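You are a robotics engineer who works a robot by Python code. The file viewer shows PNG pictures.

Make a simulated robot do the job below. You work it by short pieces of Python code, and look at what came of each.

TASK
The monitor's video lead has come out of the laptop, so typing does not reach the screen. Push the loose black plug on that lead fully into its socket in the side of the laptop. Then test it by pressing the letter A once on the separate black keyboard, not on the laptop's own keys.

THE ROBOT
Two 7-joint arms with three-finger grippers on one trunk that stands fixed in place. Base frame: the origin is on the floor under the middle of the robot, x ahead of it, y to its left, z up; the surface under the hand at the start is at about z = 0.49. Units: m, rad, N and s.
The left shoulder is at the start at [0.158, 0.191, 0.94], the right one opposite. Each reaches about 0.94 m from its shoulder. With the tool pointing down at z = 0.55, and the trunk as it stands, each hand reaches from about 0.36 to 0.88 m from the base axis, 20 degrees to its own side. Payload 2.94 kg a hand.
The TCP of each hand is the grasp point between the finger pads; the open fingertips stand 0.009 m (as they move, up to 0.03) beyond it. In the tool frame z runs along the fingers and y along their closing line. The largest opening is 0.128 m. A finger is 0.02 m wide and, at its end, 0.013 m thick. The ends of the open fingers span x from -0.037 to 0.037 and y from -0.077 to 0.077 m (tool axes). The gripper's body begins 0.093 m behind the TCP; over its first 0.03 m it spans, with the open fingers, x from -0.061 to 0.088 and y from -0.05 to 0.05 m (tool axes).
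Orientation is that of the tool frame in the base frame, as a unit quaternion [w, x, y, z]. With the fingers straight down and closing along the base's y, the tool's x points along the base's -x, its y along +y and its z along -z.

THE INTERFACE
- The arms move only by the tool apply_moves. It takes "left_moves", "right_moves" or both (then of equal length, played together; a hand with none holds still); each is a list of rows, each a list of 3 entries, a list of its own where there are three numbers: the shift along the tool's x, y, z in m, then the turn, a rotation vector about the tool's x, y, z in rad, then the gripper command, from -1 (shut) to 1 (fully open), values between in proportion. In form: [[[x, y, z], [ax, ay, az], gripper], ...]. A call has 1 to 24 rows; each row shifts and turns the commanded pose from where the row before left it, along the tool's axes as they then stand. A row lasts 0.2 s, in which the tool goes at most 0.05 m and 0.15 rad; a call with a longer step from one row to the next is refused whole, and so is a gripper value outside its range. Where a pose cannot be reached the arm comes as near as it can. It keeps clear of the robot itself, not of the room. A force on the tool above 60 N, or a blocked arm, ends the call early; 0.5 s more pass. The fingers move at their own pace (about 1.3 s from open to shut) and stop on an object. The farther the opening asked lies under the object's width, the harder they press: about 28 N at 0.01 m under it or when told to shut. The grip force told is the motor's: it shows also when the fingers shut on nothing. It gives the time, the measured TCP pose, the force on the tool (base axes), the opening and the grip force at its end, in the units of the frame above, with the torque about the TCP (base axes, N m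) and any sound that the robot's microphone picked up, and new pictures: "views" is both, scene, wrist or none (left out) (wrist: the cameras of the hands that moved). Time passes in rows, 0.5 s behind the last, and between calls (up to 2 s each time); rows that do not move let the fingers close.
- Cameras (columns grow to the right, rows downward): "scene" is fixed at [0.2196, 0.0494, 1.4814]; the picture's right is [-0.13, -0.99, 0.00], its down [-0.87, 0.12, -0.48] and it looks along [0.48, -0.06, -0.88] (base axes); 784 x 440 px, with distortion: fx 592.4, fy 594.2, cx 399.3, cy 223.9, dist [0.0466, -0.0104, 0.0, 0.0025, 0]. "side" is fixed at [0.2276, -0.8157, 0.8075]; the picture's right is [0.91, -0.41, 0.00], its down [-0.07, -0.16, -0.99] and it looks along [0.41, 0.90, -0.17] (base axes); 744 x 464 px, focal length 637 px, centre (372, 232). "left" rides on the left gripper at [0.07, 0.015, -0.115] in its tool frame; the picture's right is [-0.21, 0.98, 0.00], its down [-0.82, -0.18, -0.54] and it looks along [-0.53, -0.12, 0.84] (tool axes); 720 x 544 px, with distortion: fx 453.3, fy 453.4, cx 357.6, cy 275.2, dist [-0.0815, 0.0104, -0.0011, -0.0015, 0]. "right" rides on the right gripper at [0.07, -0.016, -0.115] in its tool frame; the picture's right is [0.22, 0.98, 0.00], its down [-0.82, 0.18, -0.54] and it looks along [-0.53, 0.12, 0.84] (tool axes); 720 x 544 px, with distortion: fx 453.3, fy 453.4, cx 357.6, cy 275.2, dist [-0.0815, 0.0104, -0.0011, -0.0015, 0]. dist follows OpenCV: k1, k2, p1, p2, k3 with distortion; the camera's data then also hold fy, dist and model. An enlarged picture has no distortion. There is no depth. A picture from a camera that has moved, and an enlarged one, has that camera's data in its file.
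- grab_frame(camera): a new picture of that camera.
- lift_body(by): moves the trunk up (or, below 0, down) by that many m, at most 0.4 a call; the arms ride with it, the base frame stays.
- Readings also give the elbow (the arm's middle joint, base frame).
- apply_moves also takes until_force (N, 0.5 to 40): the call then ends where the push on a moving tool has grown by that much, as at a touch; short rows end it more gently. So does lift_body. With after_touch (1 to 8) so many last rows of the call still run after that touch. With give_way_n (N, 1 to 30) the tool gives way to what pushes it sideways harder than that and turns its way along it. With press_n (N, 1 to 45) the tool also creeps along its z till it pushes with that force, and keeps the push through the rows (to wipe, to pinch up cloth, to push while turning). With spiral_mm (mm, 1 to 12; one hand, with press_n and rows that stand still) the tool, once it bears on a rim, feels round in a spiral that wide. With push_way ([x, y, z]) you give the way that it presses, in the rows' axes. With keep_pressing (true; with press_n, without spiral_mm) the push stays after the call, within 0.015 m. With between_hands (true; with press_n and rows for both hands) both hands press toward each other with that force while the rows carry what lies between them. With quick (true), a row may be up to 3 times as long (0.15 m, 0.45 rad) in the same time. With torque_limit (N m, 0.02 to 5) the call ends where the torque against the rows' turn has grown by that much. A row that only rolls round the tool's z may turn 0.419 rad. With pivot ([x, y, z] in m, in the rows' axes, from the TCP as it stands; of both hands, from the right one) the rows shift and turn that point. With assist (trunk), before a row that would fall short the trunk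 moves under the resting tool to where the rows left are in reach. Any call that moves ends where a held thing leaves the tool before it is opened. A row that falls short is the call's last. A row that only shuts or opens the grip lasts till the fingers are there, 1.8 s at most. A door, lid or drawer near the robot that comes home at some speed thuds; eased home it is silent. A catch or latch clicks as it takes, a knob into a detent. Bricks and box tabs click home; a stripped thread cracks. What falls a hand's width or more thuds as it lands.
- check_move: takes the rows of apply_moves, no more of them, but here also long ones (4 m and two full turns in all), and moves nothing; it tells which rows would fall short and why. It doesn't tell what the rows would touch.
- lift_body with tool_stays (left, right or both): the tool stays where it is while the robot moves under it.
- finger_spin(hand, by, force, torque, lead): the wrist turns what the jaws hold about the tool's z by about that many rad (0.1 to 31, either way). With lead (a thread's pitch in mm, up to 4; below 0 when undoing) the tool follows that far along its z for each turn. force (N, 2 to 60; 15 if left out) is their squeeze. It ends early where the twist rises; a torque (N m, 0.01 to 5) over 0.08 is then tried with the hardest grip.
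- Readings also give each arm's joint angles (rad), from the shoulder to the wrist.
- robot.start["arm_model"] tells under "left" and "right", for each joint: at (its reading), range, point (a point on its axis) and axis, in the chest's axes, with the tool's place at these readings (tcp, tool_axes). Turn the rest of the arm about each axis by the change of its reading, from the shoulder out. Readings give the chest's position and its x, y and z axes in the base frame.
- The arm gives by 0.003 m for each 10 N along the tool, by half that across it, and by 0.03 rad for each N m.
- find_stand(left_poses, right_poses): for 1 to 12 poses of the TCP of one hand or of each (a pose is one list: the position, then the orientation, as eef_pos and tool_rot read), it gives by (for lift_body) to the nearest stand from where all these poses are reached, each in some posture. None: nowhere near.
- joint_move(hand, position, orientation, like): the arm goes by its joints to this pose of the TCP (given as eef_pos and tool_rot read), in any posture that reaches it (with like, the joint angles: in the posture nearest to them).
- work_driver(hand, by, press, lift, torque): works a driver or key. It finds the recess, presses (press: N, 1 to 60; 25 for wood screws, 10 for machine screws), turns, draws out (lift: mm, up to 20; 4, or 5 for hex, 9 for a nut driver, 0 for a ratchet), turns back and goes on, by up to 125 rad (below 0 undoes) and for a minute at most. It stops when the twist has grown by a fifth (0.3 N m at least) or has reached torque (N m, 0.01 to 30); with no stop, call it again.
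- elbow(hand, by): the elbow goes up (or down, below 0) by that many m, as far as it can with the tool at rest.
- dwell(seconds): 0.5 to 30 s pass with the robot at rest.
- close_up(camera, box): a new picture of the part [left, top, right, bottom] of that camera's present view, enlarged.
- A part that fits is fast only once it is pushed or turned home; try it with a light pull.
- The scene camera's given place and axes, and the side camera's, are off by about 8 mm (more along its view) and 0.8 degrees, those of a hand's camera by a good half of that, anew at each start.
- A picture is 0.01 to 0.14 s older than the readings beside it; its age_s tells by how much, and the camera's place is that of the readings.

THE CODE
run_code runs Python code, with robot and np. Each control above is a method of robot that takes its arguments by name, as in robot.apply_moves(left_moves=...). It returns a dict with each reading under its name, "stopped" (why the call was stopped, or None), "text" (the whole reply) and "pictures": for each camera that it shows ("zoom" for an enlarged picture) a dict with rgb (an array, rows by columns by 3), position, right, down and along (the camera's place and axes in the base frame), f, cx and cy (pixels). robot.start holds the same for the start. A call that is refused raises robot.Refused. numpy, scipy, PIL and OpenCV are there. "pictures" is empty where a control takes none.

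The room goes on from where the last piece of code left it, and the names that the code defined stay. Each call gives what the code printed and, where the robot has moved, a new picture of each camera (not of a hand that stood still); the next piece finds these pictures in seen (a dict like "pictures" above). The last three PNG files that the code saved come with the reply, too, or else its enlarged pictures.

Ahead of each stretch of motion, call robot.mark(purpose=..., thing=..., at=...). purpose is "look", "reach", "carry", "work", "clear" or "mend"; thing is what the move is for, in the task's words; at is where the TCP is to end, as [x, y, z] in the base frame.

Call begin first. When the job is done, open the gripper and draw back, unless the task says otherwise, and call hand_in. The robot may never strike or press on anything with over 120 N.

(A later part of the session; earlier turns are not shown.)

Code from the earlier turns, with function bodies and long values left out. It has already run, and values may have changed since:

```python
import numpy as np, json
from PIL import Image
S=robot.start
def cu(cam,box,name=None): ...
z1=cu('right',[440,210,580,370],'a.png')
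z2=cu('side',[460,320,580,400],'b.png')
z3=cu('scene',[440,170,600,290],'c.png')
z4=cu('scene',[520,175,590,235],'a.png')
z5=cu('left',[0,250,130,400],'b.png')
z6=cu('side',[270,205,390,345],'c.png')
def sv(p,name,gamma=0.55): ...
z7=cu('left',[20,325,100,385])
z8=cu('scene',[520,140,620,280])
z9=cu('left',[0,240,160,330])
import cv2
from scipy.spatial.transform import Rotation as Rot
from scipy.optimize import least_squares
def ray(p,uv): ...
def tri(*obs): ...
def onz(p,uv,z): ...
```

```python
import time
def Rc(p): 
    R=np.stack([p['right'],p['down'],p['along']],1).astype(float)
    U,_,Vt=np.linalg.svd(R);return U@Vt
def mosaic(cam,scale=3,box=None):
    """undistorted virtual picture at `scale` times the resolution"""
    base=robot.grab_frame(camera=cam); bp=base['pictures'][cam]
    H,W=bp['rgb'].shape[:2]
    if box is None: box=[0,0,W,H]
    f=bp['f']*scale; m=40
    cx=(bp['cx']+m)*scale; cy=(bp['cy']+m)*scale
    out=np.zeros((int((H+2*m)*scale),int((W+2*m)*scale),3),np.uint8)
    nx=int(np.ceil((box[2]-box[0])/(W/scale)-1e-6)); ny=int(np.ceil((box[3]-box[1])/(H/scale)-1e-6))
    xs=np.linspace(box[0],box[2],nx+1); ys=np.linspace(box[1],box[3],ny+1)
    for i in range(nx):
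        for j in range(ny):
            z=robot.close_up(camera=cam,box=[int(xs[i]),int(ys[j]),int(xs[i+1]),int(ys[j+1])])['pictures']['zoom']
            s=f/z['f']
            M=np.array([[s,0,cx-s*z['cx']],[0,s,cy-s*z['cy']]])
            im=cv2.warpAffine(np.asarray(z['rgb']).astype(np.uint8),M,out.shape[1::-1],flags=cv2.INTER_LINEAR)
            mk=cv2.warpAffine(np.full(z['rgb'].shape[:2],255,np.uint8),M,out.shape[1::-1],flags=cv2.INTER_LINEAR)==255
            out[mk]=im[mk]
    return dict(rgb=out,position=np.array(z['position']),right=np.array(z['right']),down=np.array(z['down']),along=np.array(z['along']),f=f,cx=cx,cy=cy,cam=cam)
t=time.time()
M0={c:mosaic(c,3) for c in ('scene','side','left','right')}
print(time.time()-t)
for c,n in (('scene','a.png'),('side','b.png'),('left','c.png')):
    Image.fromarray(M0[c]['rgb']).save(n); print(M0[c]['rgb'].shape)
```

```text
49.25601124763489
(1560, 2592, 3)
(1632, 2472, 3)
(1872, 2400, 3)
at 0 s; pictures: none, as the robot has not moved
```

View /workdir/runs/start0/a.png

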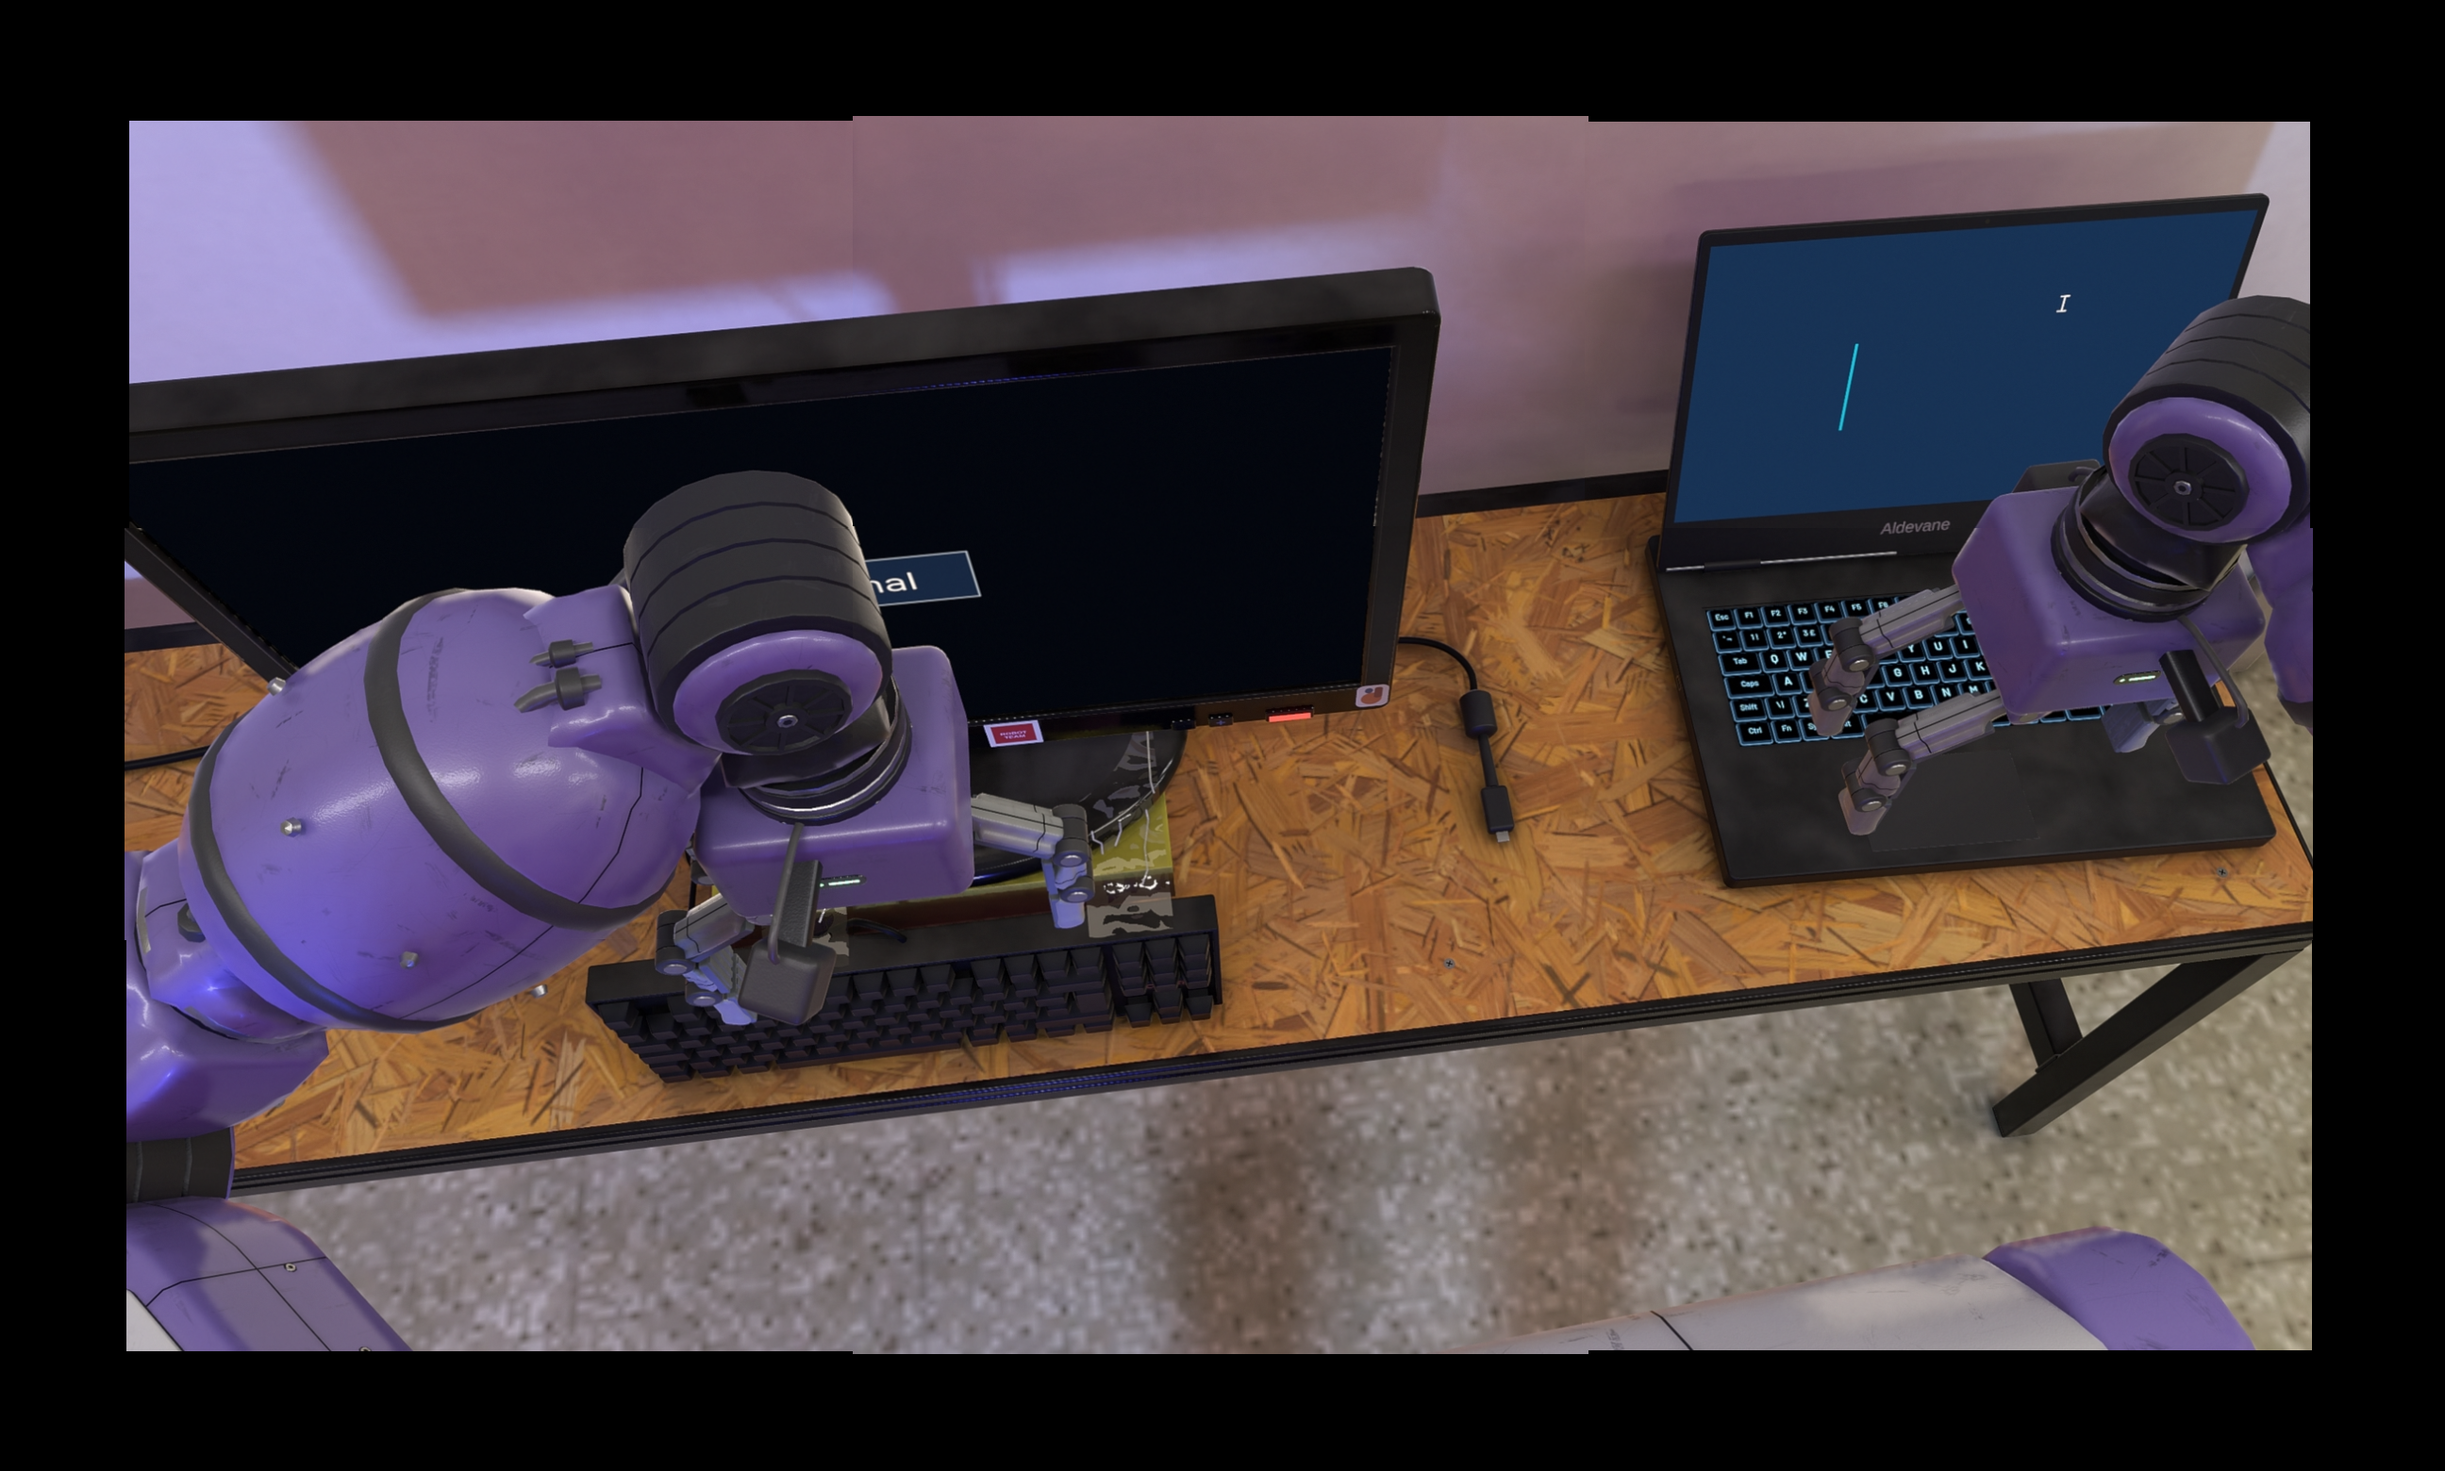

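View /workdir/runs/start0/b.png

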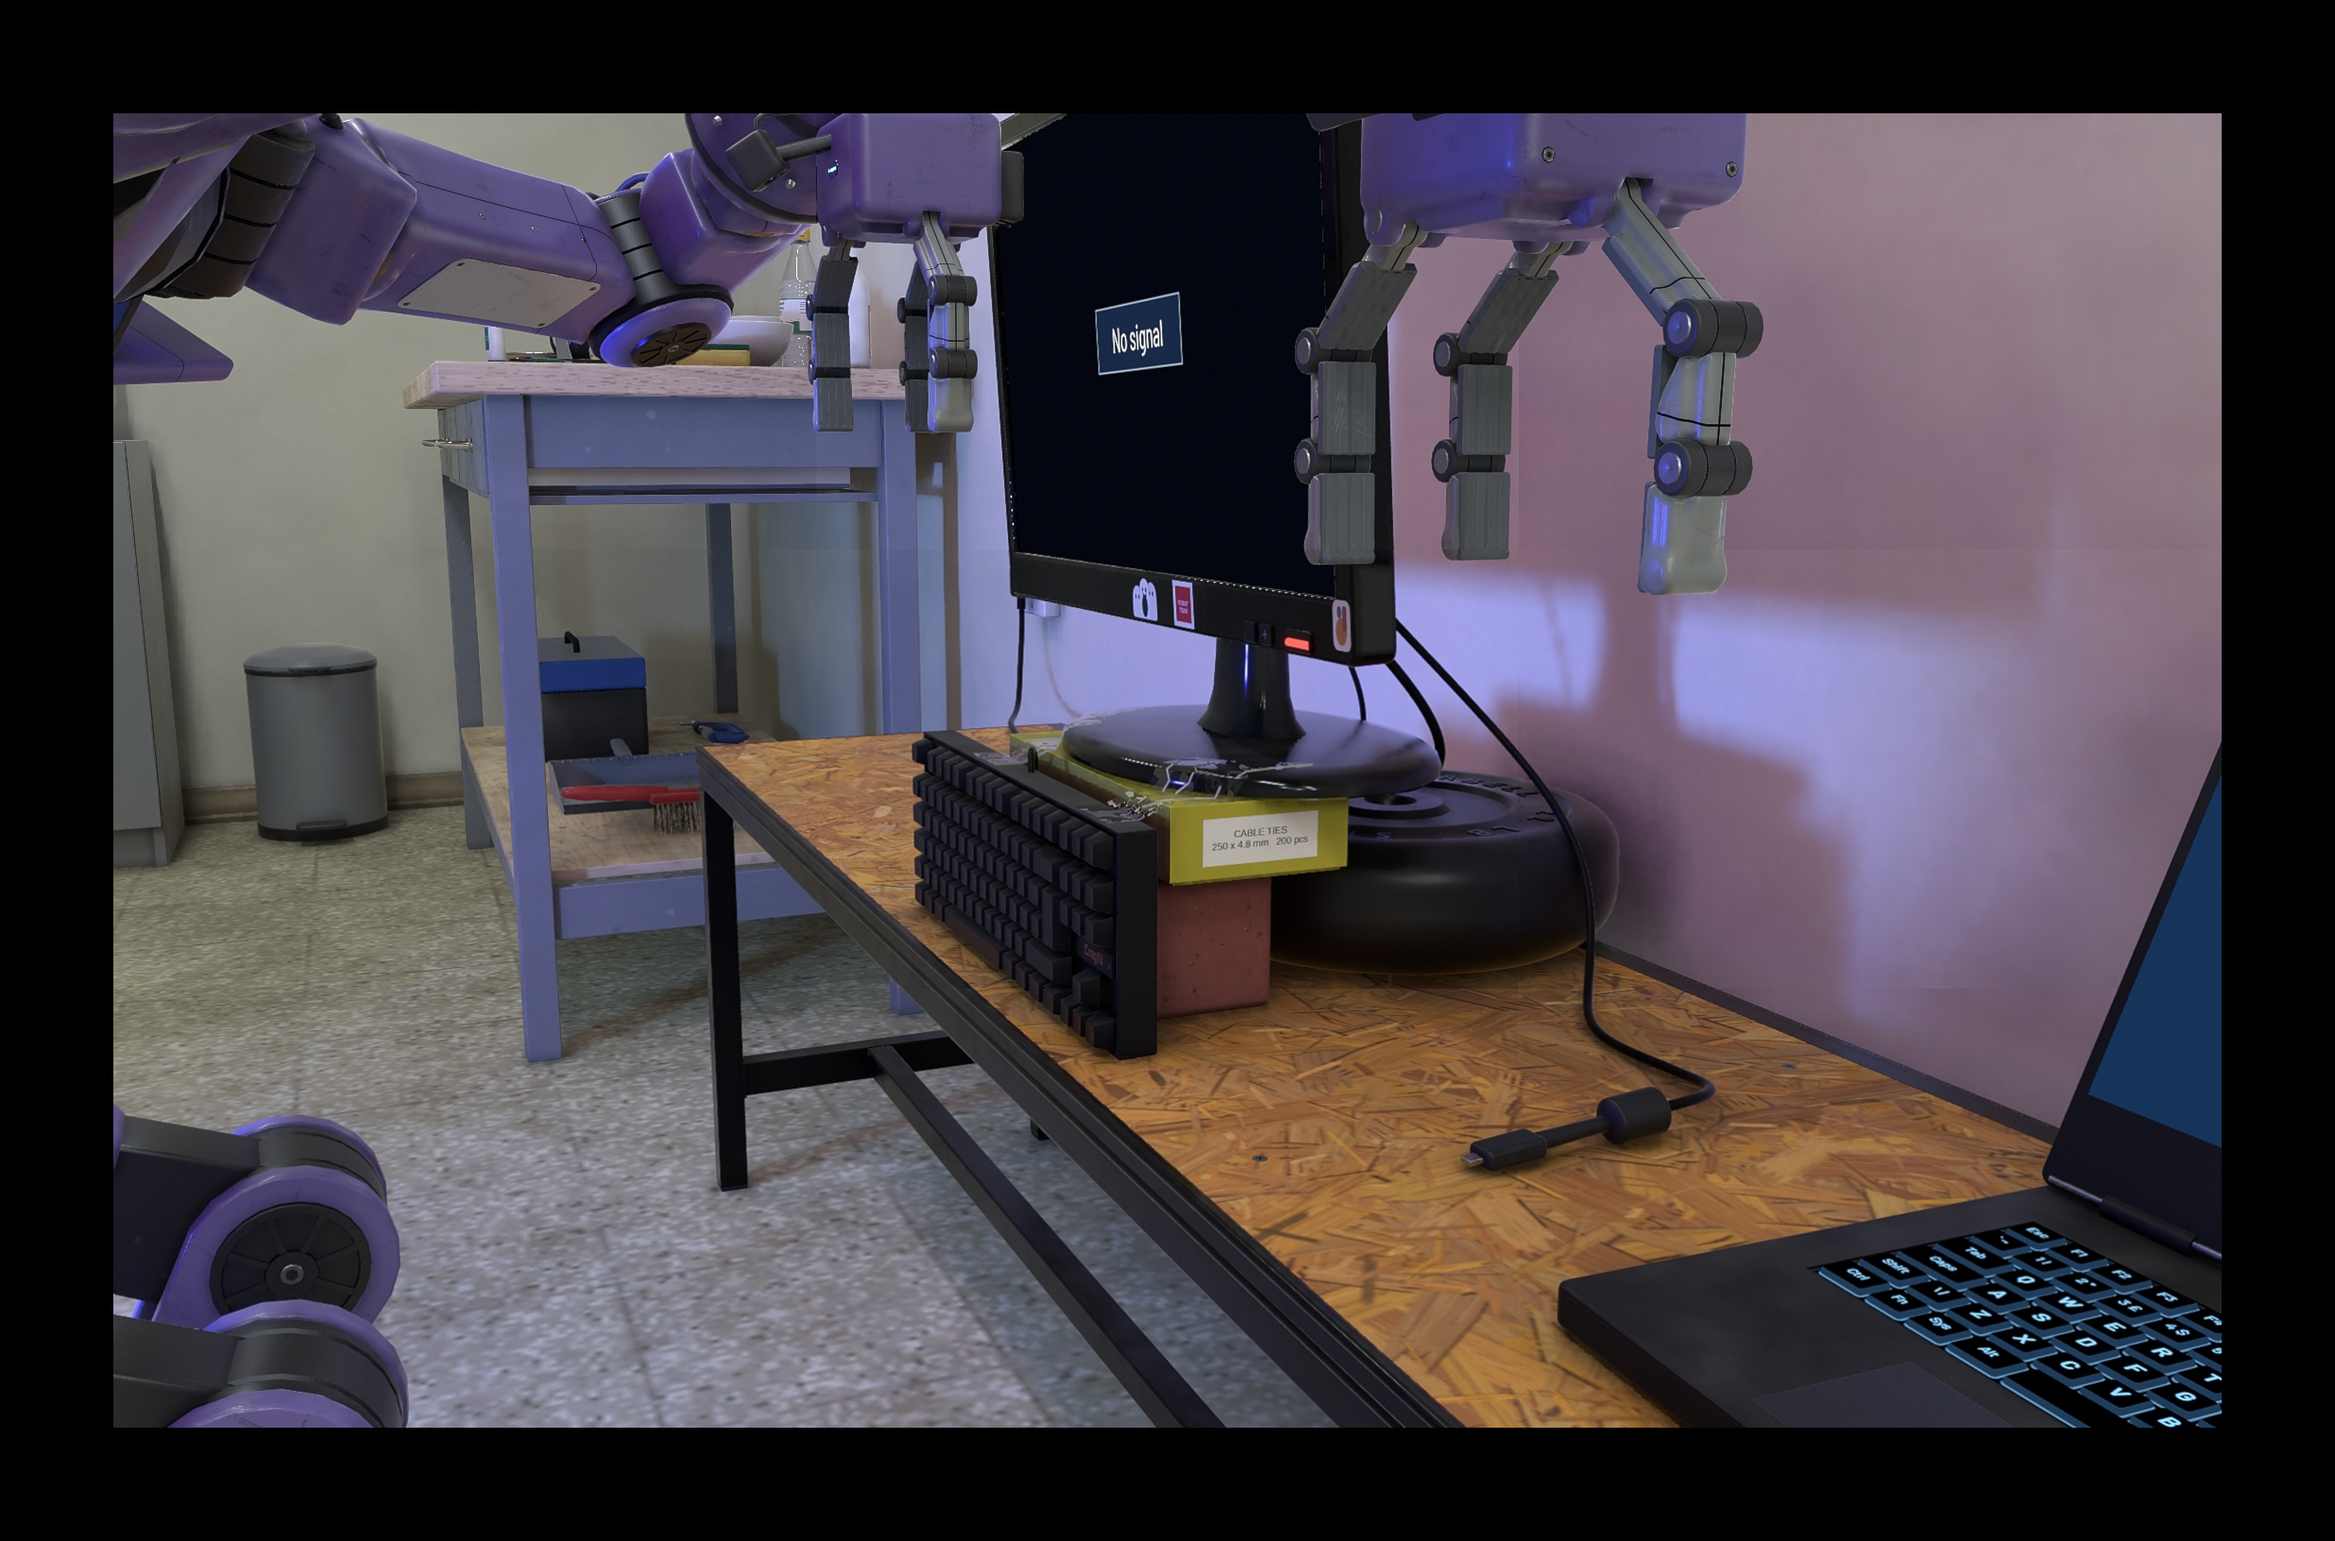

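View /workdir/runs/start0/c.png

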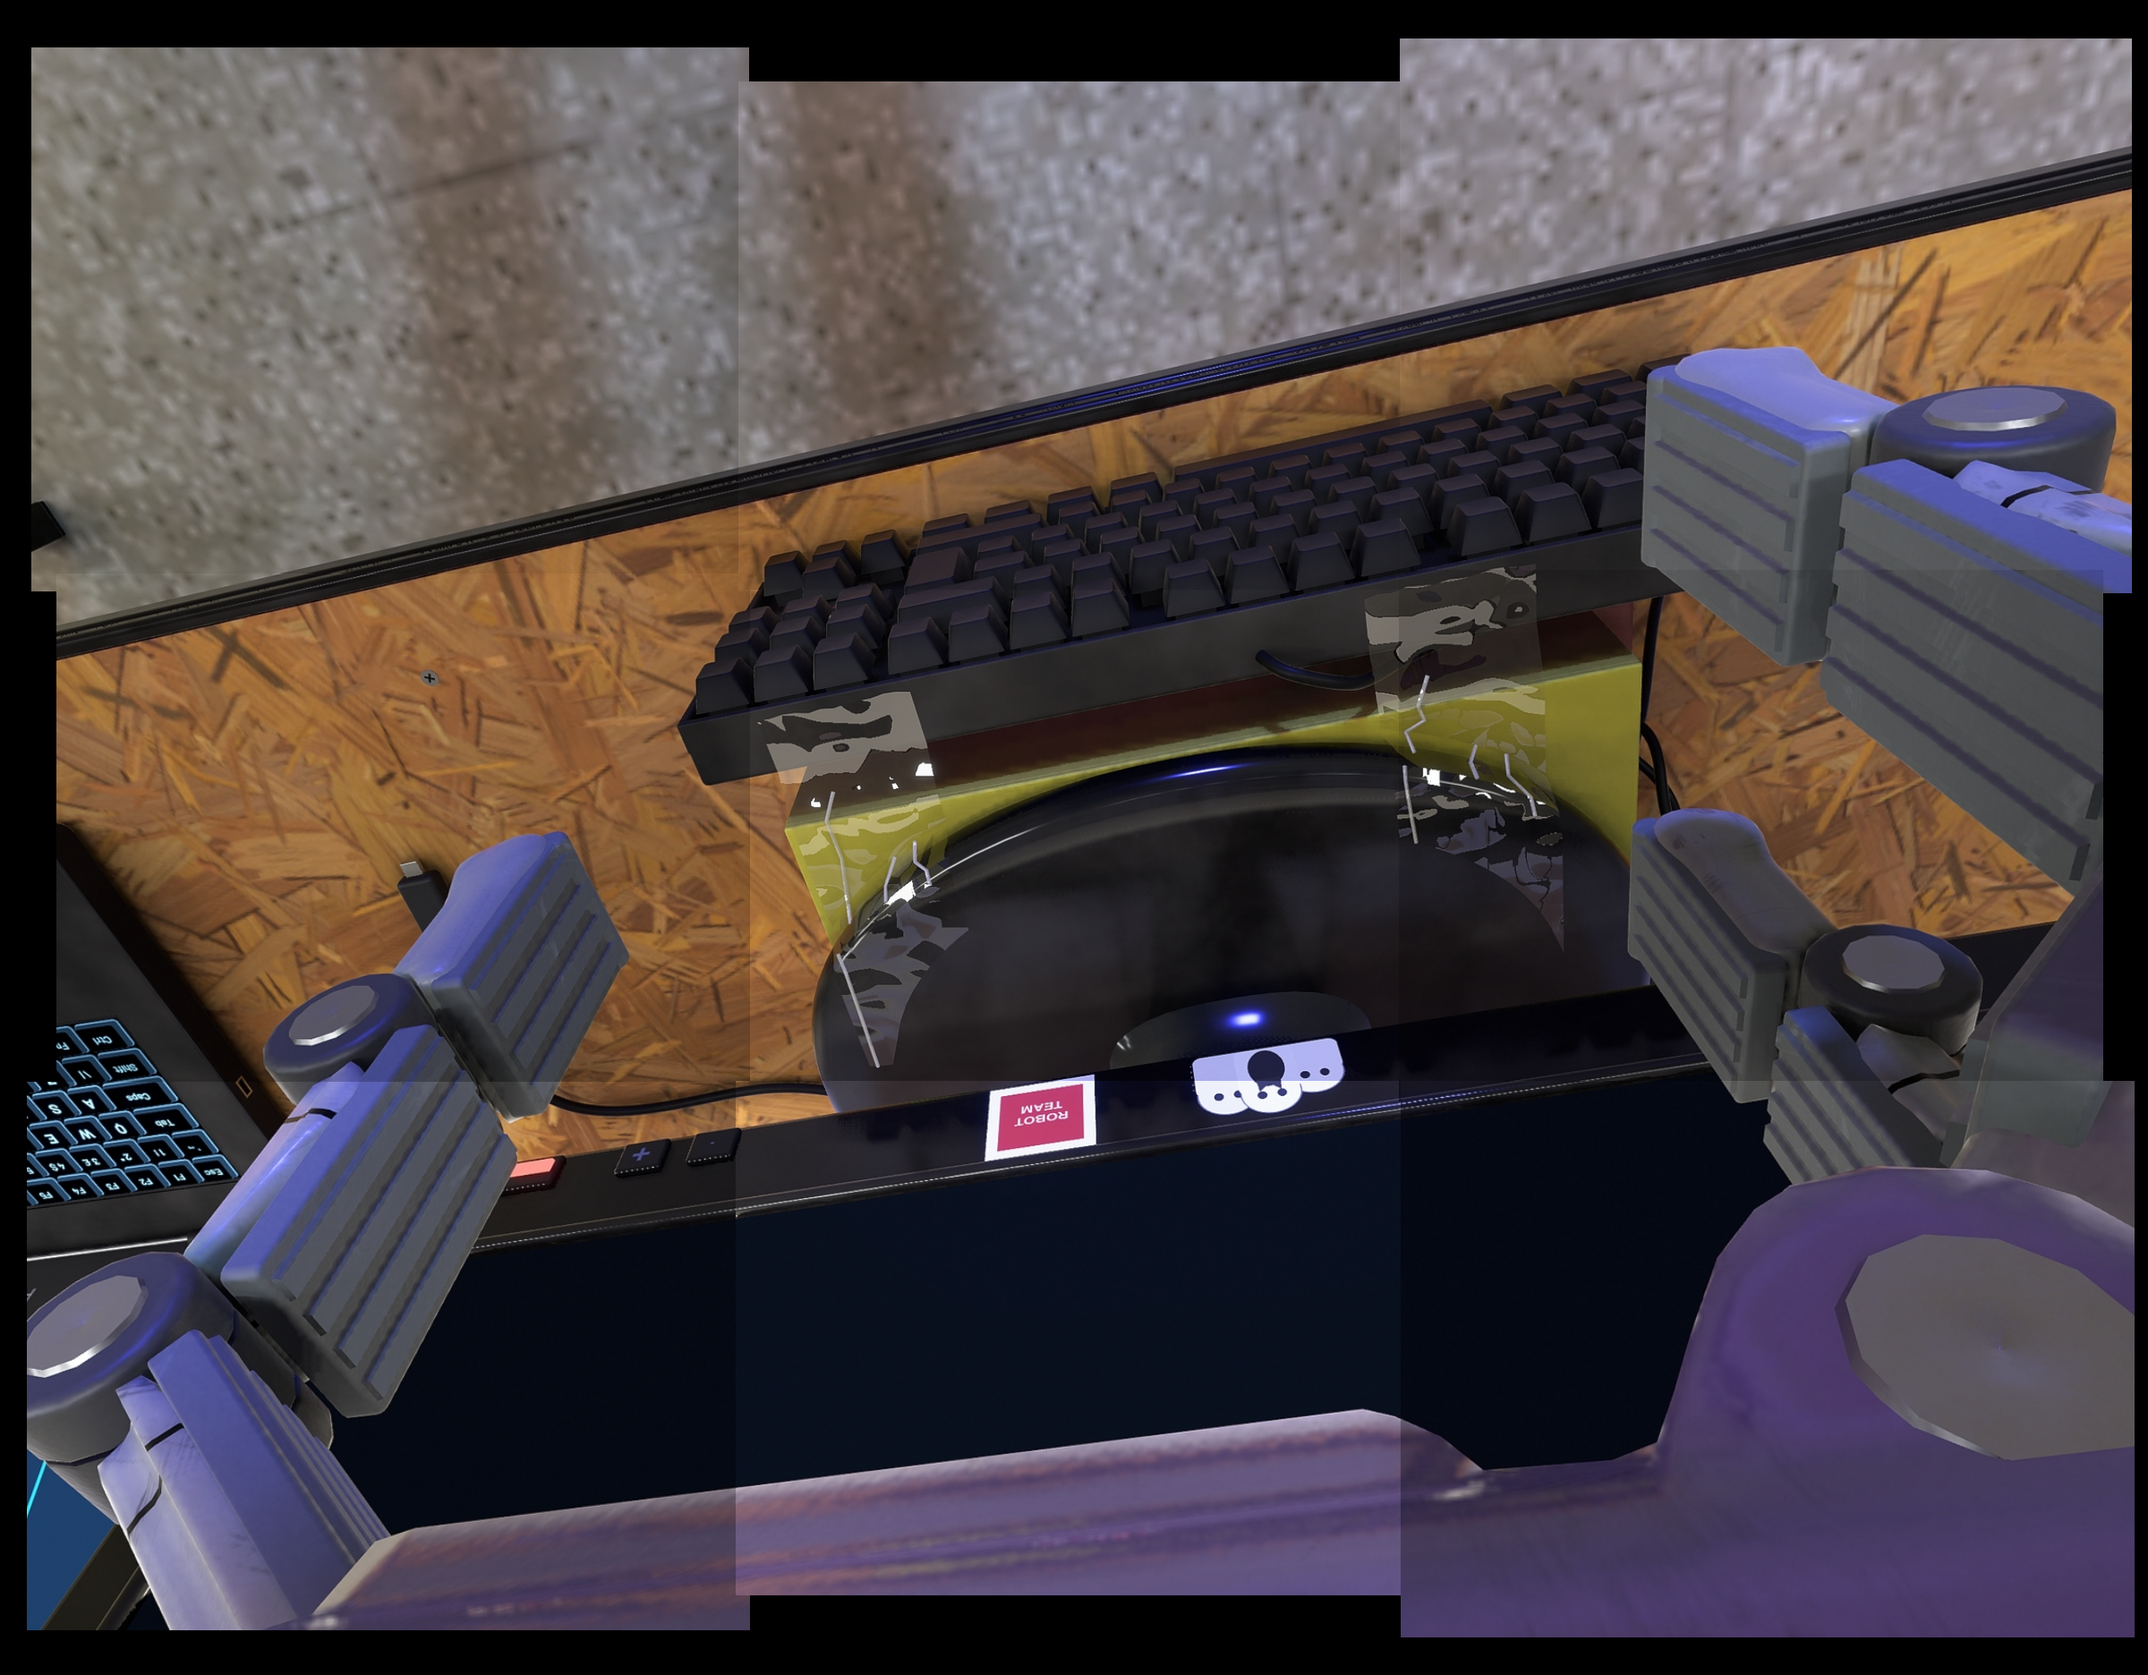

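```python
def proj(p,X):
    X=np.atleast_2d(X); c=(X-p['position'])@Rc(p)
    return np.stack([p['f']*c[:,0]/c[:,2]+p['cx'],p['f']*c[:,1]/c[:,2]+p['cy']],1)
def ortho(p,O,U,V,nu,nv,res):
    # plane image; pixel (i,j) -> O+U*i*res+V*j*res
    K=np.array([[p['f'],0,p['cx']],[0,p['f'],p['cy']],[0,0,1]]);R=Rc(p)
    H=K@R.T@np.stack([np.array(U)*res,np.array(V)*res,np.array(O)-p['position']],1)
    im=cv2.warpPerspective(np.asarray(p['rgb']).astype(np.uint8),H,(nu,nv),flags=cv2.INTER_LINEAR|cv2.WARP_INVERSE_MAP)
    return im,H
def hp(im,s1=1.0,s2=8):
    g=cv2.cvtColor(im,cv2.COLOR_RGB2GRAY).astype(np.float32)
    return cv2.GaussianBlur(g,(0,0),s1)-cv2.GaussianBlur(g,(0,0),s2)
def deskmask(im):
    h=cv2.cvtColor(cv2.GaussianBlur(im,(0,0),1.5),cv2.COLOR_RGB2HSV)
    return ((h[...,0]>=4)&(h[...,0]<=26)&(h[...,1]>80)&(h[...,2]>45))
def H2(H,xy):
    v=H@np.array([xy[0],xy[1],1.]);return v[:2]/v[2]
def subpix(r,l):
    x,y=l
    if not(0<x<r.shape[1]-1 and 0<y<r.shape[0]-1): return None
    dx=(r[y,x-1]-r[y,x+1])/(2*(r[y,x-1]-2*r[y,x]+r[y,x+1]));dy=(r[y-1,x]-r[y+1,x])/(2*(r[y-1,x]-2*r[y,x]+r[y+1,x]))
    return x+dx,y+dy
def match_plane(views,ref,z,x0,x1,y0,y1,res=0.0005,hw=22,sr=70,step=40,thr=0.7,usemask=True):
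    nu=int((y1-y0)/res);nv=int((x1-x0)/res)
    O=[x1,y1,z];U=[0,-1,0];V=[-1,0,0]
    I={k:ortho(v,O,U,V,nu,nv,res) for k,v in views.items()}
    G={k:hp(I[k][0]) for k in I};Mk={k:(deskmask(I[k][0]) if usemask else I[k][0].sum(2)>0) for k in I}
    tr=[]
    for j in range(hw+sr,nv-hw-sr,step):
        for i in range(hw+sr,nu-hw-sr,step):
            if Mk[ref][j-hw:j+hw+1,i-hw:i+hw+1].mean()<0.98: continue
            T=G[ref][j-hw:j+hw+1,i-hw:i+hw+1]
            if T.std()<2: continue
            ob={ref:H2(I[ref][1],(i,j))}
            for k in I:
                if k==ref: continue
                r=cv2.matchTemplate(G[k][j-hw-sr:j+hw+sr+1,i-hw-sr:i+hw+sr+1],T,cv2.TM_CCOEFF_NORMED)
                _,mx,_,l=cv2.minMaxLoc(r)
                if mx<thr or mx>0.9999: continue
                s=subpix(r,l)
                if s is None: continue
                ii,jj=i-sr+s[0],j-sr+s[1]
                if Mk[k][int(jj)-hw:int(jj)+hw+1,int(ii)-hw:int(ii)+hw+1].mean()<0.98: continue
                ob[k]=H2(I[k][1],(ii,jj))
            if len(ob)>1: tr.append(dict(X=np.array([x1-j*res,y1-i*res,z]),ob=ob))
    return tr,I
trD,I=match_plane(M0,'scene',0.49,0.50,0.98,-0.75,0.55)
print(len(trD),{k:sum(k in t['ob'] for t in trD) for k in M0})
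for k in M0:
    if k!='scene':
        d=np.array([onz(M0[k],t['ob'][k],0.49)-t['X'] for t in trD if k in t['ob']]);print(k,d.mean(0),d.std(0))
Image.fromarray(np.vstack([cv2.resize(I[k][0],None,fx=.4,fy=.4,interpolation=cv2.INTER_AREA) for k in I])).save('a.png')
```

```text
240 {'scene': 240, 'side': 178, 'left': 102, 'right': 192}
side [ 5.26480410e-03  1.26151388e-02 -6.23720800e-19] [1.88211418e-03 3.61087626e-03 5.85101974e-18]
left [ 2.03543088e-03  1.49474342e-02 -1.63268092e-18] [1.59568881e-03 8.82640698e-04 2.74335743e-17]
right [-9.41049286e-03  6.81035832e-03 -5.78241159e-19] [1.49737586e-03 2.39413231e-03 2.26549543e-17]
at 0 s; pictures: a.png
```

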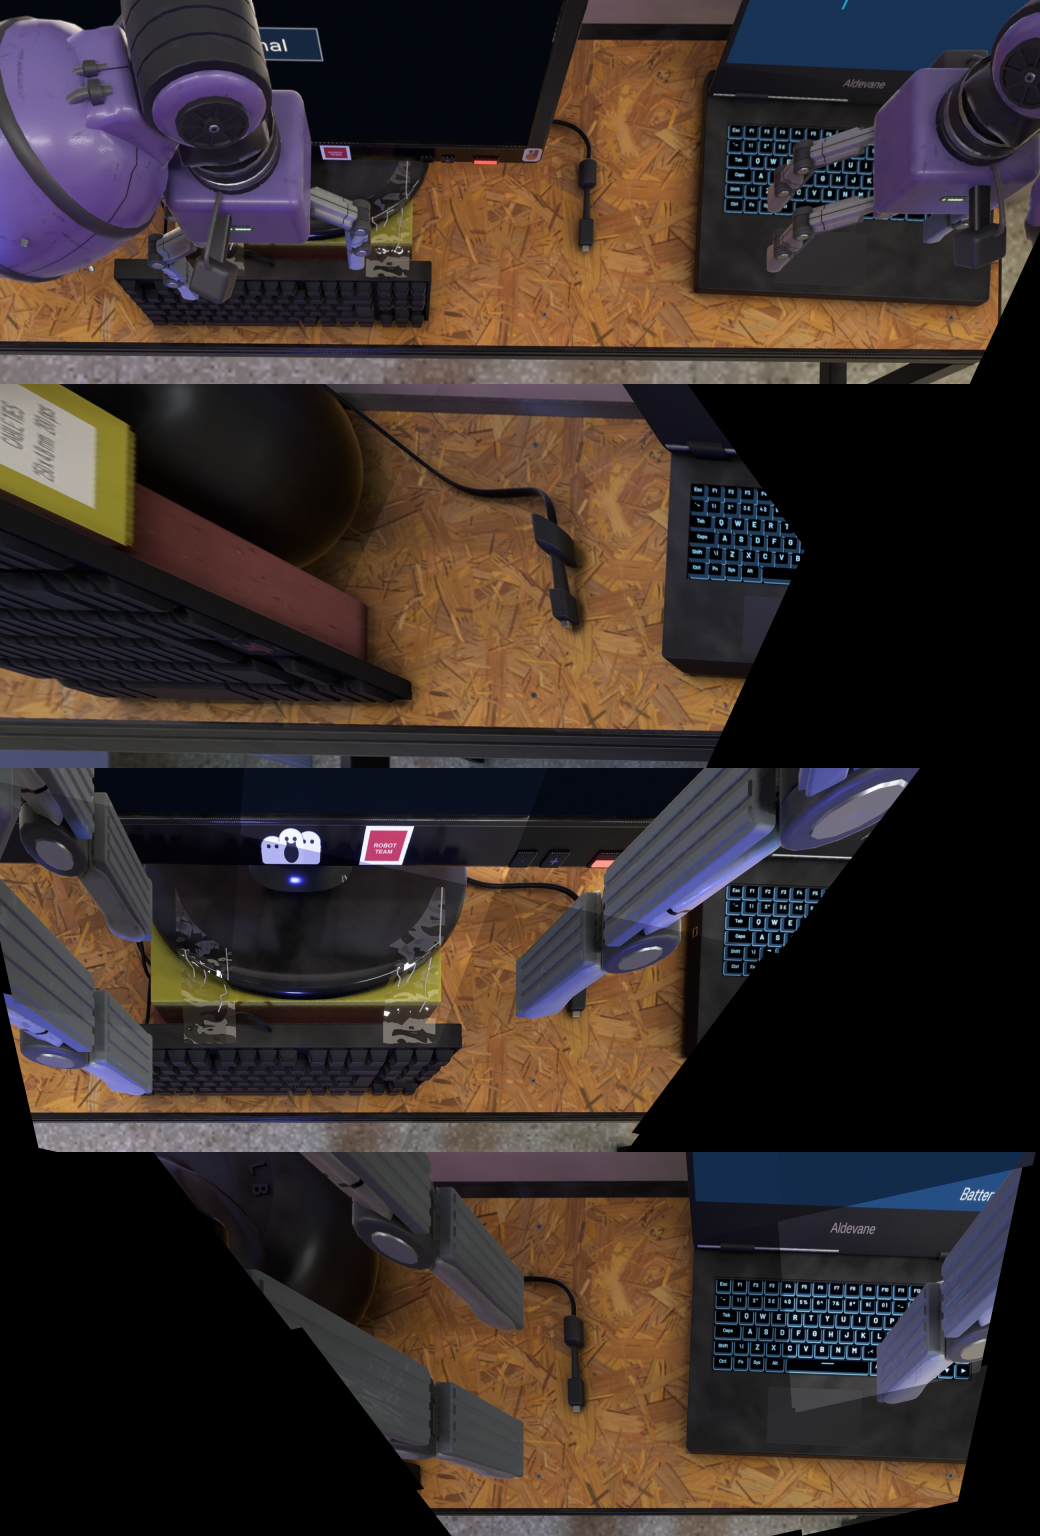

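```python
CAMS=['scene','side','left','right']
def corr(p,e,e2=None):
    q=dict(p);R=Rc(p)
    pos=p['position']+R@e[:3];R=R@Rot.from_rotvec(e[3:]).as_matrix()
    if e2 is not None:
        pos=pos+R@e2[:3];R=R@Rot.from_rotvec(e2[3:]).as_matrix()
    q['position']=pos;q['right'],q['down'],q['along']=R.T
    return q
def fastrays(p,uv):
    d=np.c_[(uv[:,0]-p['cx'])/p['f'],(uv[:,1]-p['cy'])/p['f'],np.ones(len(uv))]@Rc(p).T
    return d/np.linalg.norm(d,axis=1,keepdims=True)
def BA(views,desk,free=(),extra=None,x0=None,nextra=0,verbose=True):
    names=list(views);hv=[k for k in names if views[k]['cam'] in('left','right')]
    trs=list(desk)+list(free);nd=len(desk);N=len(trs)
    idx={k:np.array([i for i,t in enumerate(trs) if k in t['ob']],int) for k in names}
    uv={k:np.array([trs[i]['ob'][k] for i in idx[k]]).reshape(-1,2) for k in names}
    def unpack(x):
        E={c:x[6*i:6*i+6] for i,c in enumerate(CAMS)};z=x[24]
        ex=x[25:25+nextra];o=25+nextra
        E2={k:x[o+6*i:o+6+6*i] for i,k in enumerate(hv)}
        return E,z,E2,ex
    def res(x,full=False):
        E,z,E2,ex=unpack(x)
        V={k:corr(views[k],E[views[k]['cam']],E2.get(k)) for k in names}
        A=np.zeros((N,3,3));b=np.zeros((N,3));D={}
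        for k in names:
            if not len(idx[k]): continue
            d=fastrays(V[k],uv[k]);Mm=np.eye(3)-d[:,:,None]*d[:,None,:];D[k]=Mm
            A[idx[k]]+=Mm;b[idx[k]]+=Mm@V[k]['position']
        A[:nd,2,2]+=1e4;b[:nd,2]+=1e4*z
        X=np.linalg.solve(A,b[...,None])[...,0]
        r=[(np.einsum('nij,nj->ni',D[k],X[idx[k]]-V[k]['position'])/0.0003).ravel() for k in D]
        r=np.concatenate(r); rr=np.sign(r)*np.sqrt(np.log1p(r**2))
        pr=[]
        for c in CAMS:
            s=1 if c in('scene','side') else 0.55
            pr+=list(E[c][:3]/(np.array([.0045,.0045,.007])*s))+list(E[c][3:]/(0.008*s))
        pr.append((z-0.49)/0.004)
        for k in hv: pr+=list(E2[k][:3]/0.0002)+list(E2[k][3:]/0.0008)
        xr=extra(V,ex,z) if extra else []
        if full: return V,X,r,np.array(xr)
        return np.concatenate([rr,pr,xr])
    n=25+nextra+6*len(hv)
    x=np.zeros(n);x[24]=0.49
    if x0 is not None: x[:len(x0)]=x0
    so=least_squares(res,x,x_scale=1e-3)
    V,X,r,xr=res(so.x,True);E,z,E2,ex=unpack(so.x)
    sd=np.sqrt(np.diag(np.linalg.inv(so.jac.T@so.jac)))
    if verbose:
        for i,c in enumerate(CAMS): print(c,(E[c]*1000).round(1),'+-',(sd[6*i:6*i+6]*1000).round(1))
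        print('z',round(z,4),'+-',round(sd[24],4),'med res mm',np.median(abs(r))*.3,'n',N)
    return dict(V=V,X=X,E=E,E2=E2,z=z,x=so.x,ex=ex,xr=xr)
trK,_=match_plane(M0,'right',0.514,0.68,0.87,-0.60,-0.30,hw=16,sr=60,step=36,thr=0.8,usemask=False)
print(len(trK))
B=BA(M0,trD)
V0=B['V']
trD,I=match_plane(V0,'scene',B['z'],0.53,0.96,-0.72,0.55,sr=8,step=36,thr=0.75)
trK,_=match_plane(V0,'right',0.514,0.70,0.84,-0.60,-0.33,hw=14,sr=14,step=36,thr=0.8,usemask=False)
B=BA(M0,trD,x0=B['x']);E=B['E'];V0=B['V']
def C(p,c,k=None): return corr(p,B['E'][c],B['E2'].get(k or c))
print('tip',tri((C(z1,'right'),(354,77)),(C(z2,'side'),(123,284)),(C(z3,'scene'),(289,323)),(C(z9,'left'),(535,256))))
print('sock',tri((C(z4,'scene'),(384,193)),(C(z7,'left'),(382,322))))
print('ferrite',tri((C(z1,'right'),(247,337)),(C(z2,'side'),(468,196)),(C(z3,'scene'),(255,157))))
print('bodyend',tri((C(z1,'right'),(304,194)),(C(z2,'side'),(272,236)),(C(z3,'scene'),(276,252))))
print('A',tri((C(z4,'scene'),(673,189)),(C(z5,'left'),(116,420))))
ks=2592/2466;kd=2472/2375
print('mon sticker',tri((V0['scene'],(1384*ks,702*ks)),(V0['side'],(1364*kd,636*kd))))
print('robot team',tri((V0['scene'],(1023*ks,741*ks)),(V0['side'],(1203*kd,615*kd)),(V0['left'],(1058*2400/2184,1137*2400/2184))))
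print('mon corner',tri((V0['scene'],(1401*ks,713*ks)),(V0['side'],(1378*kd,677*kd))))
print('nosig corner',tri((V0['scene'],(976*ks,556*ks)),(V0['side'],(1200*kd,298*kd))))
```

```text
50
scene [  0.9   1.5 -10.7  -2.3  -9.5  -2.7] +- [2.2 1.7 3.7 0.8 1.9 2.1]
side [ -2.5  -3.9   1.4 -10.4  -3.4  -4.5] +- [2.3 1.9 3.5 0.4 2.4 0.5]
left [-3.2 -2.1 -2.8  1.9 -3.9  3.2] +- [2.  1.7 2.2 1.3 1.6 2.1]
right [ 1.   3.6  9.  -2.4 -1.1  4.2] +- [1.9 1.6 2.1 1.3 1.6 2.1]
z 0.4881 +- 0.0023 med res mm 0.025626955261159188 n 240
scene [  1.2   1.3 -11.3  -2.3  -9.9  -2.6] +- [2.  1.7 3.7 0.7 1.5 2.1]
side [ -2.5  -3.8   1.  -10.4  -3.2  -4.5] +- [2.3 1.9 3.5 0.3 2.3 0.5]
left [-3.  -2.1 -2.9  1.7 -3.8  3.4] +- [2.  1.7 2.2 1.2 1.5 2.1]
right [ 1.   3.5  9.  -2.6 -1.4  4.3] +- [1.9 1.6 2.1 1.1 1.6 2.1]
z 0.4879 +- 0.0023 med res mm 0.013731306132747092 n 297
tip (array([ 0.6615, -0.172 ,  0.4938]), [0.0002, 0.0001, 0.0005, 0.0005])
sock (array([ 0.7615, -0.3134,  0.4996]), [0.0002, 0.0002])
ferrite (array([ 0.7541, -0.1722,  0.4999]), [0.0003, 0.0002, 0.0002])
bodyend (array([ 0.6995, -0.1731,  0.4988]), [0.0006, 0.0005, 0.0008])
A (array([ 0.7481, -0.3844,  0.5085]), [0.0002, 0.0002])
mon sticker (array([ 0.6505, -0.0692,  0.7237]), [0.0002, 0.0002])
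robot team (array([0.6556, 0.1212, 0.7173]), [0.0005, 0.0002, 0.0005])
mon corner (array([ 0.6525, -0.0797,  0.7058]), [0.0, 0.0])
nosig corner (array([0.6518, 0.1197, 0.8888]), [0.0005, 0.0005])
at 0 s; pictures: none, as the robot has not moved
```

```python
def grid_ortho(p,O,U,V,w,h,res,lab,gamma=0.6,tick=0.005):
    im,H=ortho(p,O,U,V,int(w/res),int(h/res),res)
    im=np.ascontiguousarray((255*(im/255.)**gamma).astype(np.uint8));ov=im.copy()
    for k,a in enumerate(np.arange(0,w,tick)):
        i=int(round(a/res));cv2.line(ov,(i,0),(i,im.shape[0]),(0,255,0),1)
    for k,a in enumerate(np.arange(0,h,tick)):
        j=int(round(a/res));cv2.line(ov,(0,j),(im.shape[1],j),(0,255,0),1)
    im=cv2.addWeighted(im,.8,ov,.2,0)
    for k,a in enumerate(np.arange(0,w,tick)):
        if k%2==0: cv2.putText(im,'%.0f'%(1000*(lab[0]+lab[1]*a)),(int(a/res)+2,12),0,.4,(255,255,255),1)
    for k,a in enumerate(np.arange(0,h,tick)):
        if k: cv2.putText(im,'%.0f'%(1000*(lab[2]+lab[3]*a)),(2,int(a/res)-2),0,.4,(255,255,255),1)
    return im
zr=C(cu('right',[450,225,540,330]),'right');zs=C(cu('scene',[455,195,520,265]),'scene');zd=C(z2,'side')
a=grid_ortho(zr,[0.655,-0.152,0.4955],[1,0,0],[0,-1,0],0.125,0.04,0.0001,(0.655,1,-0.152,-1))
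b=grid_ortho(zs,[0.655,-0.152,0.4955],[1,0,0],[0,-1,0],0.125,0.04,0.0001,(0.655,1,-0.152,-1))
c=grid_ortho(zd,[0.655,-0.172,0.52],[1,0,0],[0,0,-1],0.125,0.04,0.0001,(0.655,1,0.52,-1))
Image.fromarray(np.vstack([a,b,c])).save('a.png')
zl=C(cu('left',[35,335,85,375]),'left');zs2=C(cu('scene',[535,185,575,215]),'scene')
a=grid_ortho(zl,[0.785,-0.3134,0.515],[-1,0,0],[0,0,-1],0.05,0.03,0.00008,(0.785,-1,0.515,-1))
b=grid_ortho(zs2,[0.785,-0.3134,0.515],[-1,0,0],[0,0,-1],0.05,0.03,0.00008,(0.785,-1,0.515,-1))
Image.fromarray(np.hstack([a,b])).save('b.png')
```

```text
at 0 s; pictures: a.png, b.png
```

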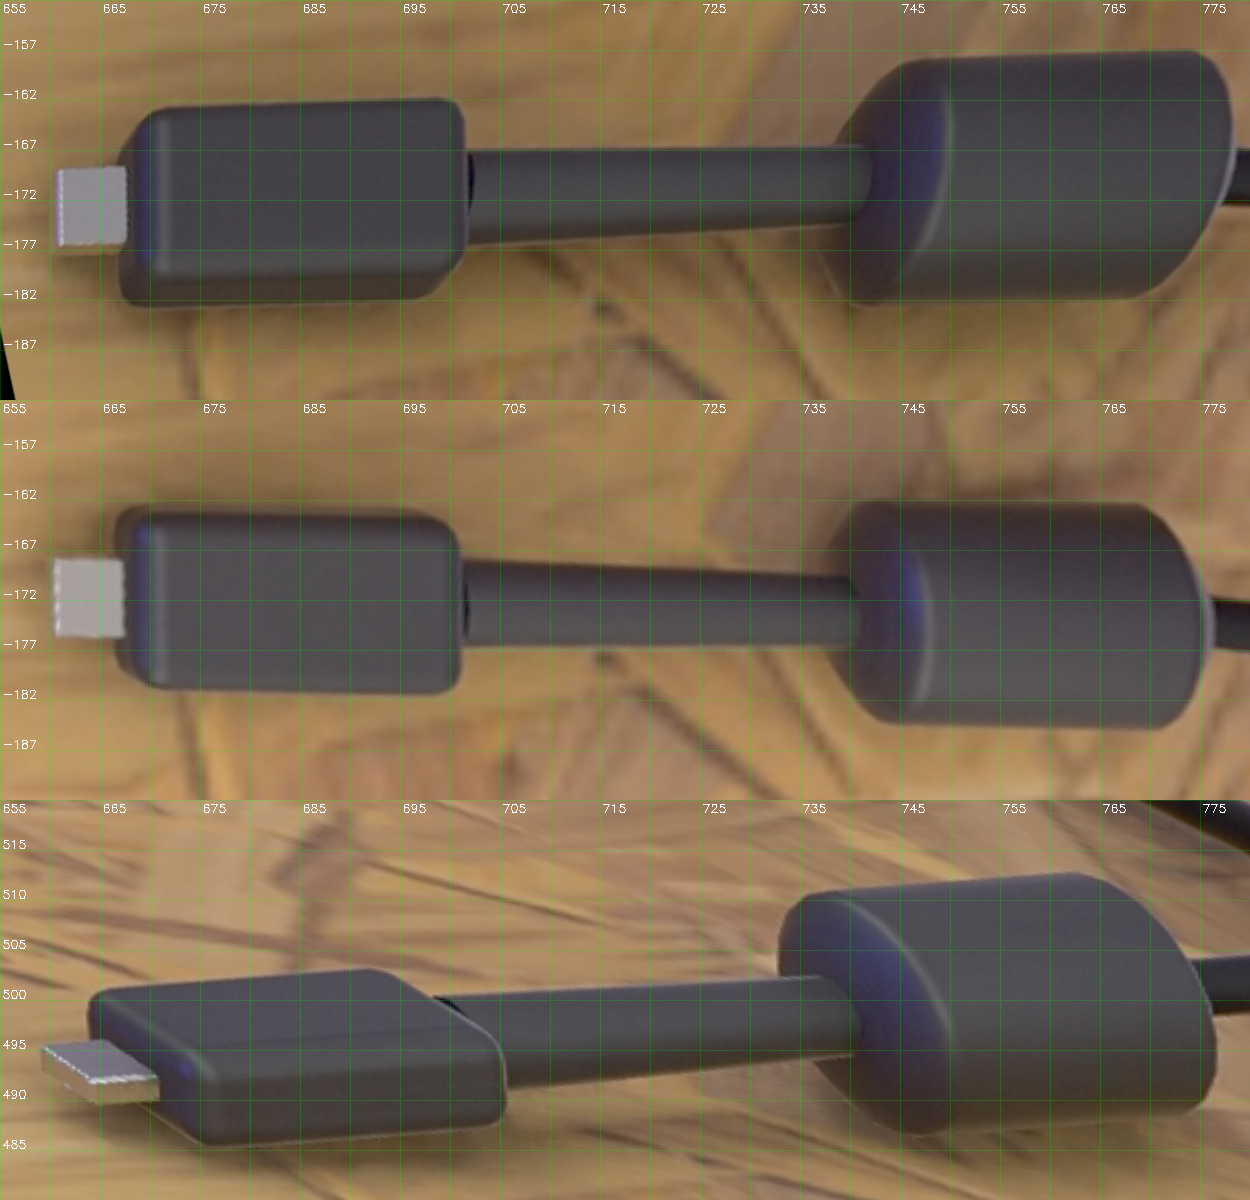

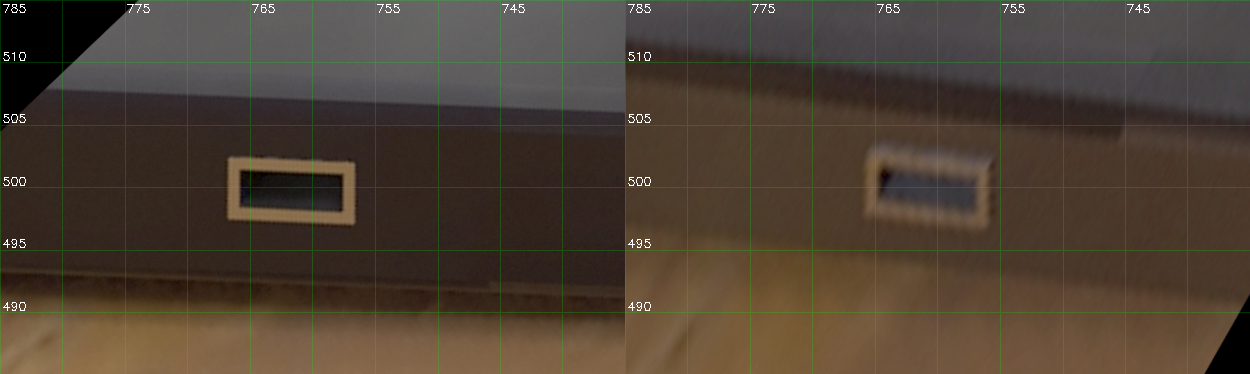

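```python
def q2R(q): return Rot.from_quat([q[1],q[2],q[3],q[0]])
def R2q(R): x,y,z,w=R.as_quat();return [w,x,y,z]
Rdown=Rot.from_matrix(np.diag([-1.,1,-1]))
def Rz(d): return Rot.from_euler('z',d,degrees=True)
def Ry(d): return Rot.from_euler('y',d,degrees=True)
def Rx(d): return Rot.from_euler('x',d,degrees=True)
def pose(r,h): return np.array(r[h+'_eef_pos'],float),q2R(r[h+'_tool_rot'])
def g_of(o): return float(np.clip(2*o/0.128-1,-1,1))
def rows_from(p,R,wps):
    rows=[]
    for p1,R1,g in wps:
        rows.append([R.inv().apply(np.array(p1)-p).tolist(),(R.inv()*R1).as_rotvec().tolist(),float(g)]);p,R=np.array(p1),R1
    return rows
def ease(n):
    t=np.arange(1,n+1)/n;return 0.35*t+0.65*(3*t**2-2*t**3)
def bez(P,s):
    P=[np.array(a,float) for a in P]
    while len(P)>1: P=[a*(1-s)+b*s for a,b in zip(P,P[1:])]
    return P[0]
def path(P,R0,R1,n,g0,g1=None,rs=(0,1)):
    g1=g0 if g1 is None else g1;w=(R0.inv()*R1).as_rotvec()
    return [(bez(P,s),R0*Rot.from_rotvec(w*np.clip((s-rs[0])/(rs[1]-rs[0]),0,1)),g0+(g1-g0)*min(1,s*1.4)) for s in ease(n)]
p0,R0=pose(S,'right')
Rg=Ry(-4.2)*Rdown
print(Rg.as_matrix().round(3))
Ri=Rz(88)*Rdown
w=[([0.70,-0.18,0.58],Rg,-.4),([0.72,-0.17,0.52],Rg,-.4),([0.72,-0.17,0.55],Rg,-1),([0.764,-0.24,0.53],Ri,-1),([0.764,-0.265,0.524],Ri,-1)]
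print(robot.check_move(right_moves=rows_from(p0,R0,w))['text'])
pl,Rl=pose(S,'left')
for ang in (30,45,60):
    w=[([0.46,0.31,0.58],Ry(-ang)*Rdown,0),([0.52,0.31,0.54],Ry(-ang)*Rdown,0)]
    print(ang,robot.check_move(left_moves=rows_from(pl,Rl,w))['text'])
g=robot.grab_frame(camera='right');print(g.keys());print(g['text'])
Image.fromarray(cv2.resize(M0['right']['rgb'],None,fx=.5,fy=.5,interpolation=cv2.INTER_AREA)).save('a.png')
F0={'side':cu('side',[405,30,595,180]),'scene':cu('scene',[590,160,690,265]),'sideL':cu('side',[235,30,320,120]),'sceneL':cu('scene',[180,230,360,330])}
sv(F0['side'],'b.png',.7);sv(F0['scene'],'c.png',.7)
```

```text
[[-0.997  0.     0.073]
 [ 0.     1.     0.   ]
 [-0.073  0.    -0.997]]
every row is in reach
30 left hand would fall short: row 1 (row 1: joint 4 at its end (1 is at the shoulder); short by 0.121 m and 0.227 rad; another posture of the arm reaches the last pose; with assist the robot looks for a place from which the rows are in reach)
45 left hand would fall short: row 1, 2 (row 1: joint 4, 6 at its end (1 is at the shoulder); short by 0.179 m and 0.506 rad; another posture of the arm reaches the last pose; with assist the robot looks for a place from which the rows are in reach)
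60 left hand would fall short: row 1, 2 (row 1: joint 4 at its end (1 is at the shoulder); short by 0.204 m and 0.733 rad; another posture of the arm reaches the last pose; with assist the robot looks for a place from which the rows are in reach)
dict_keys(['stopped', 'text', 'taken', 'pictures'])
taken
at 0 s; pictures: scene, side, a.png, b.png, c.png
```

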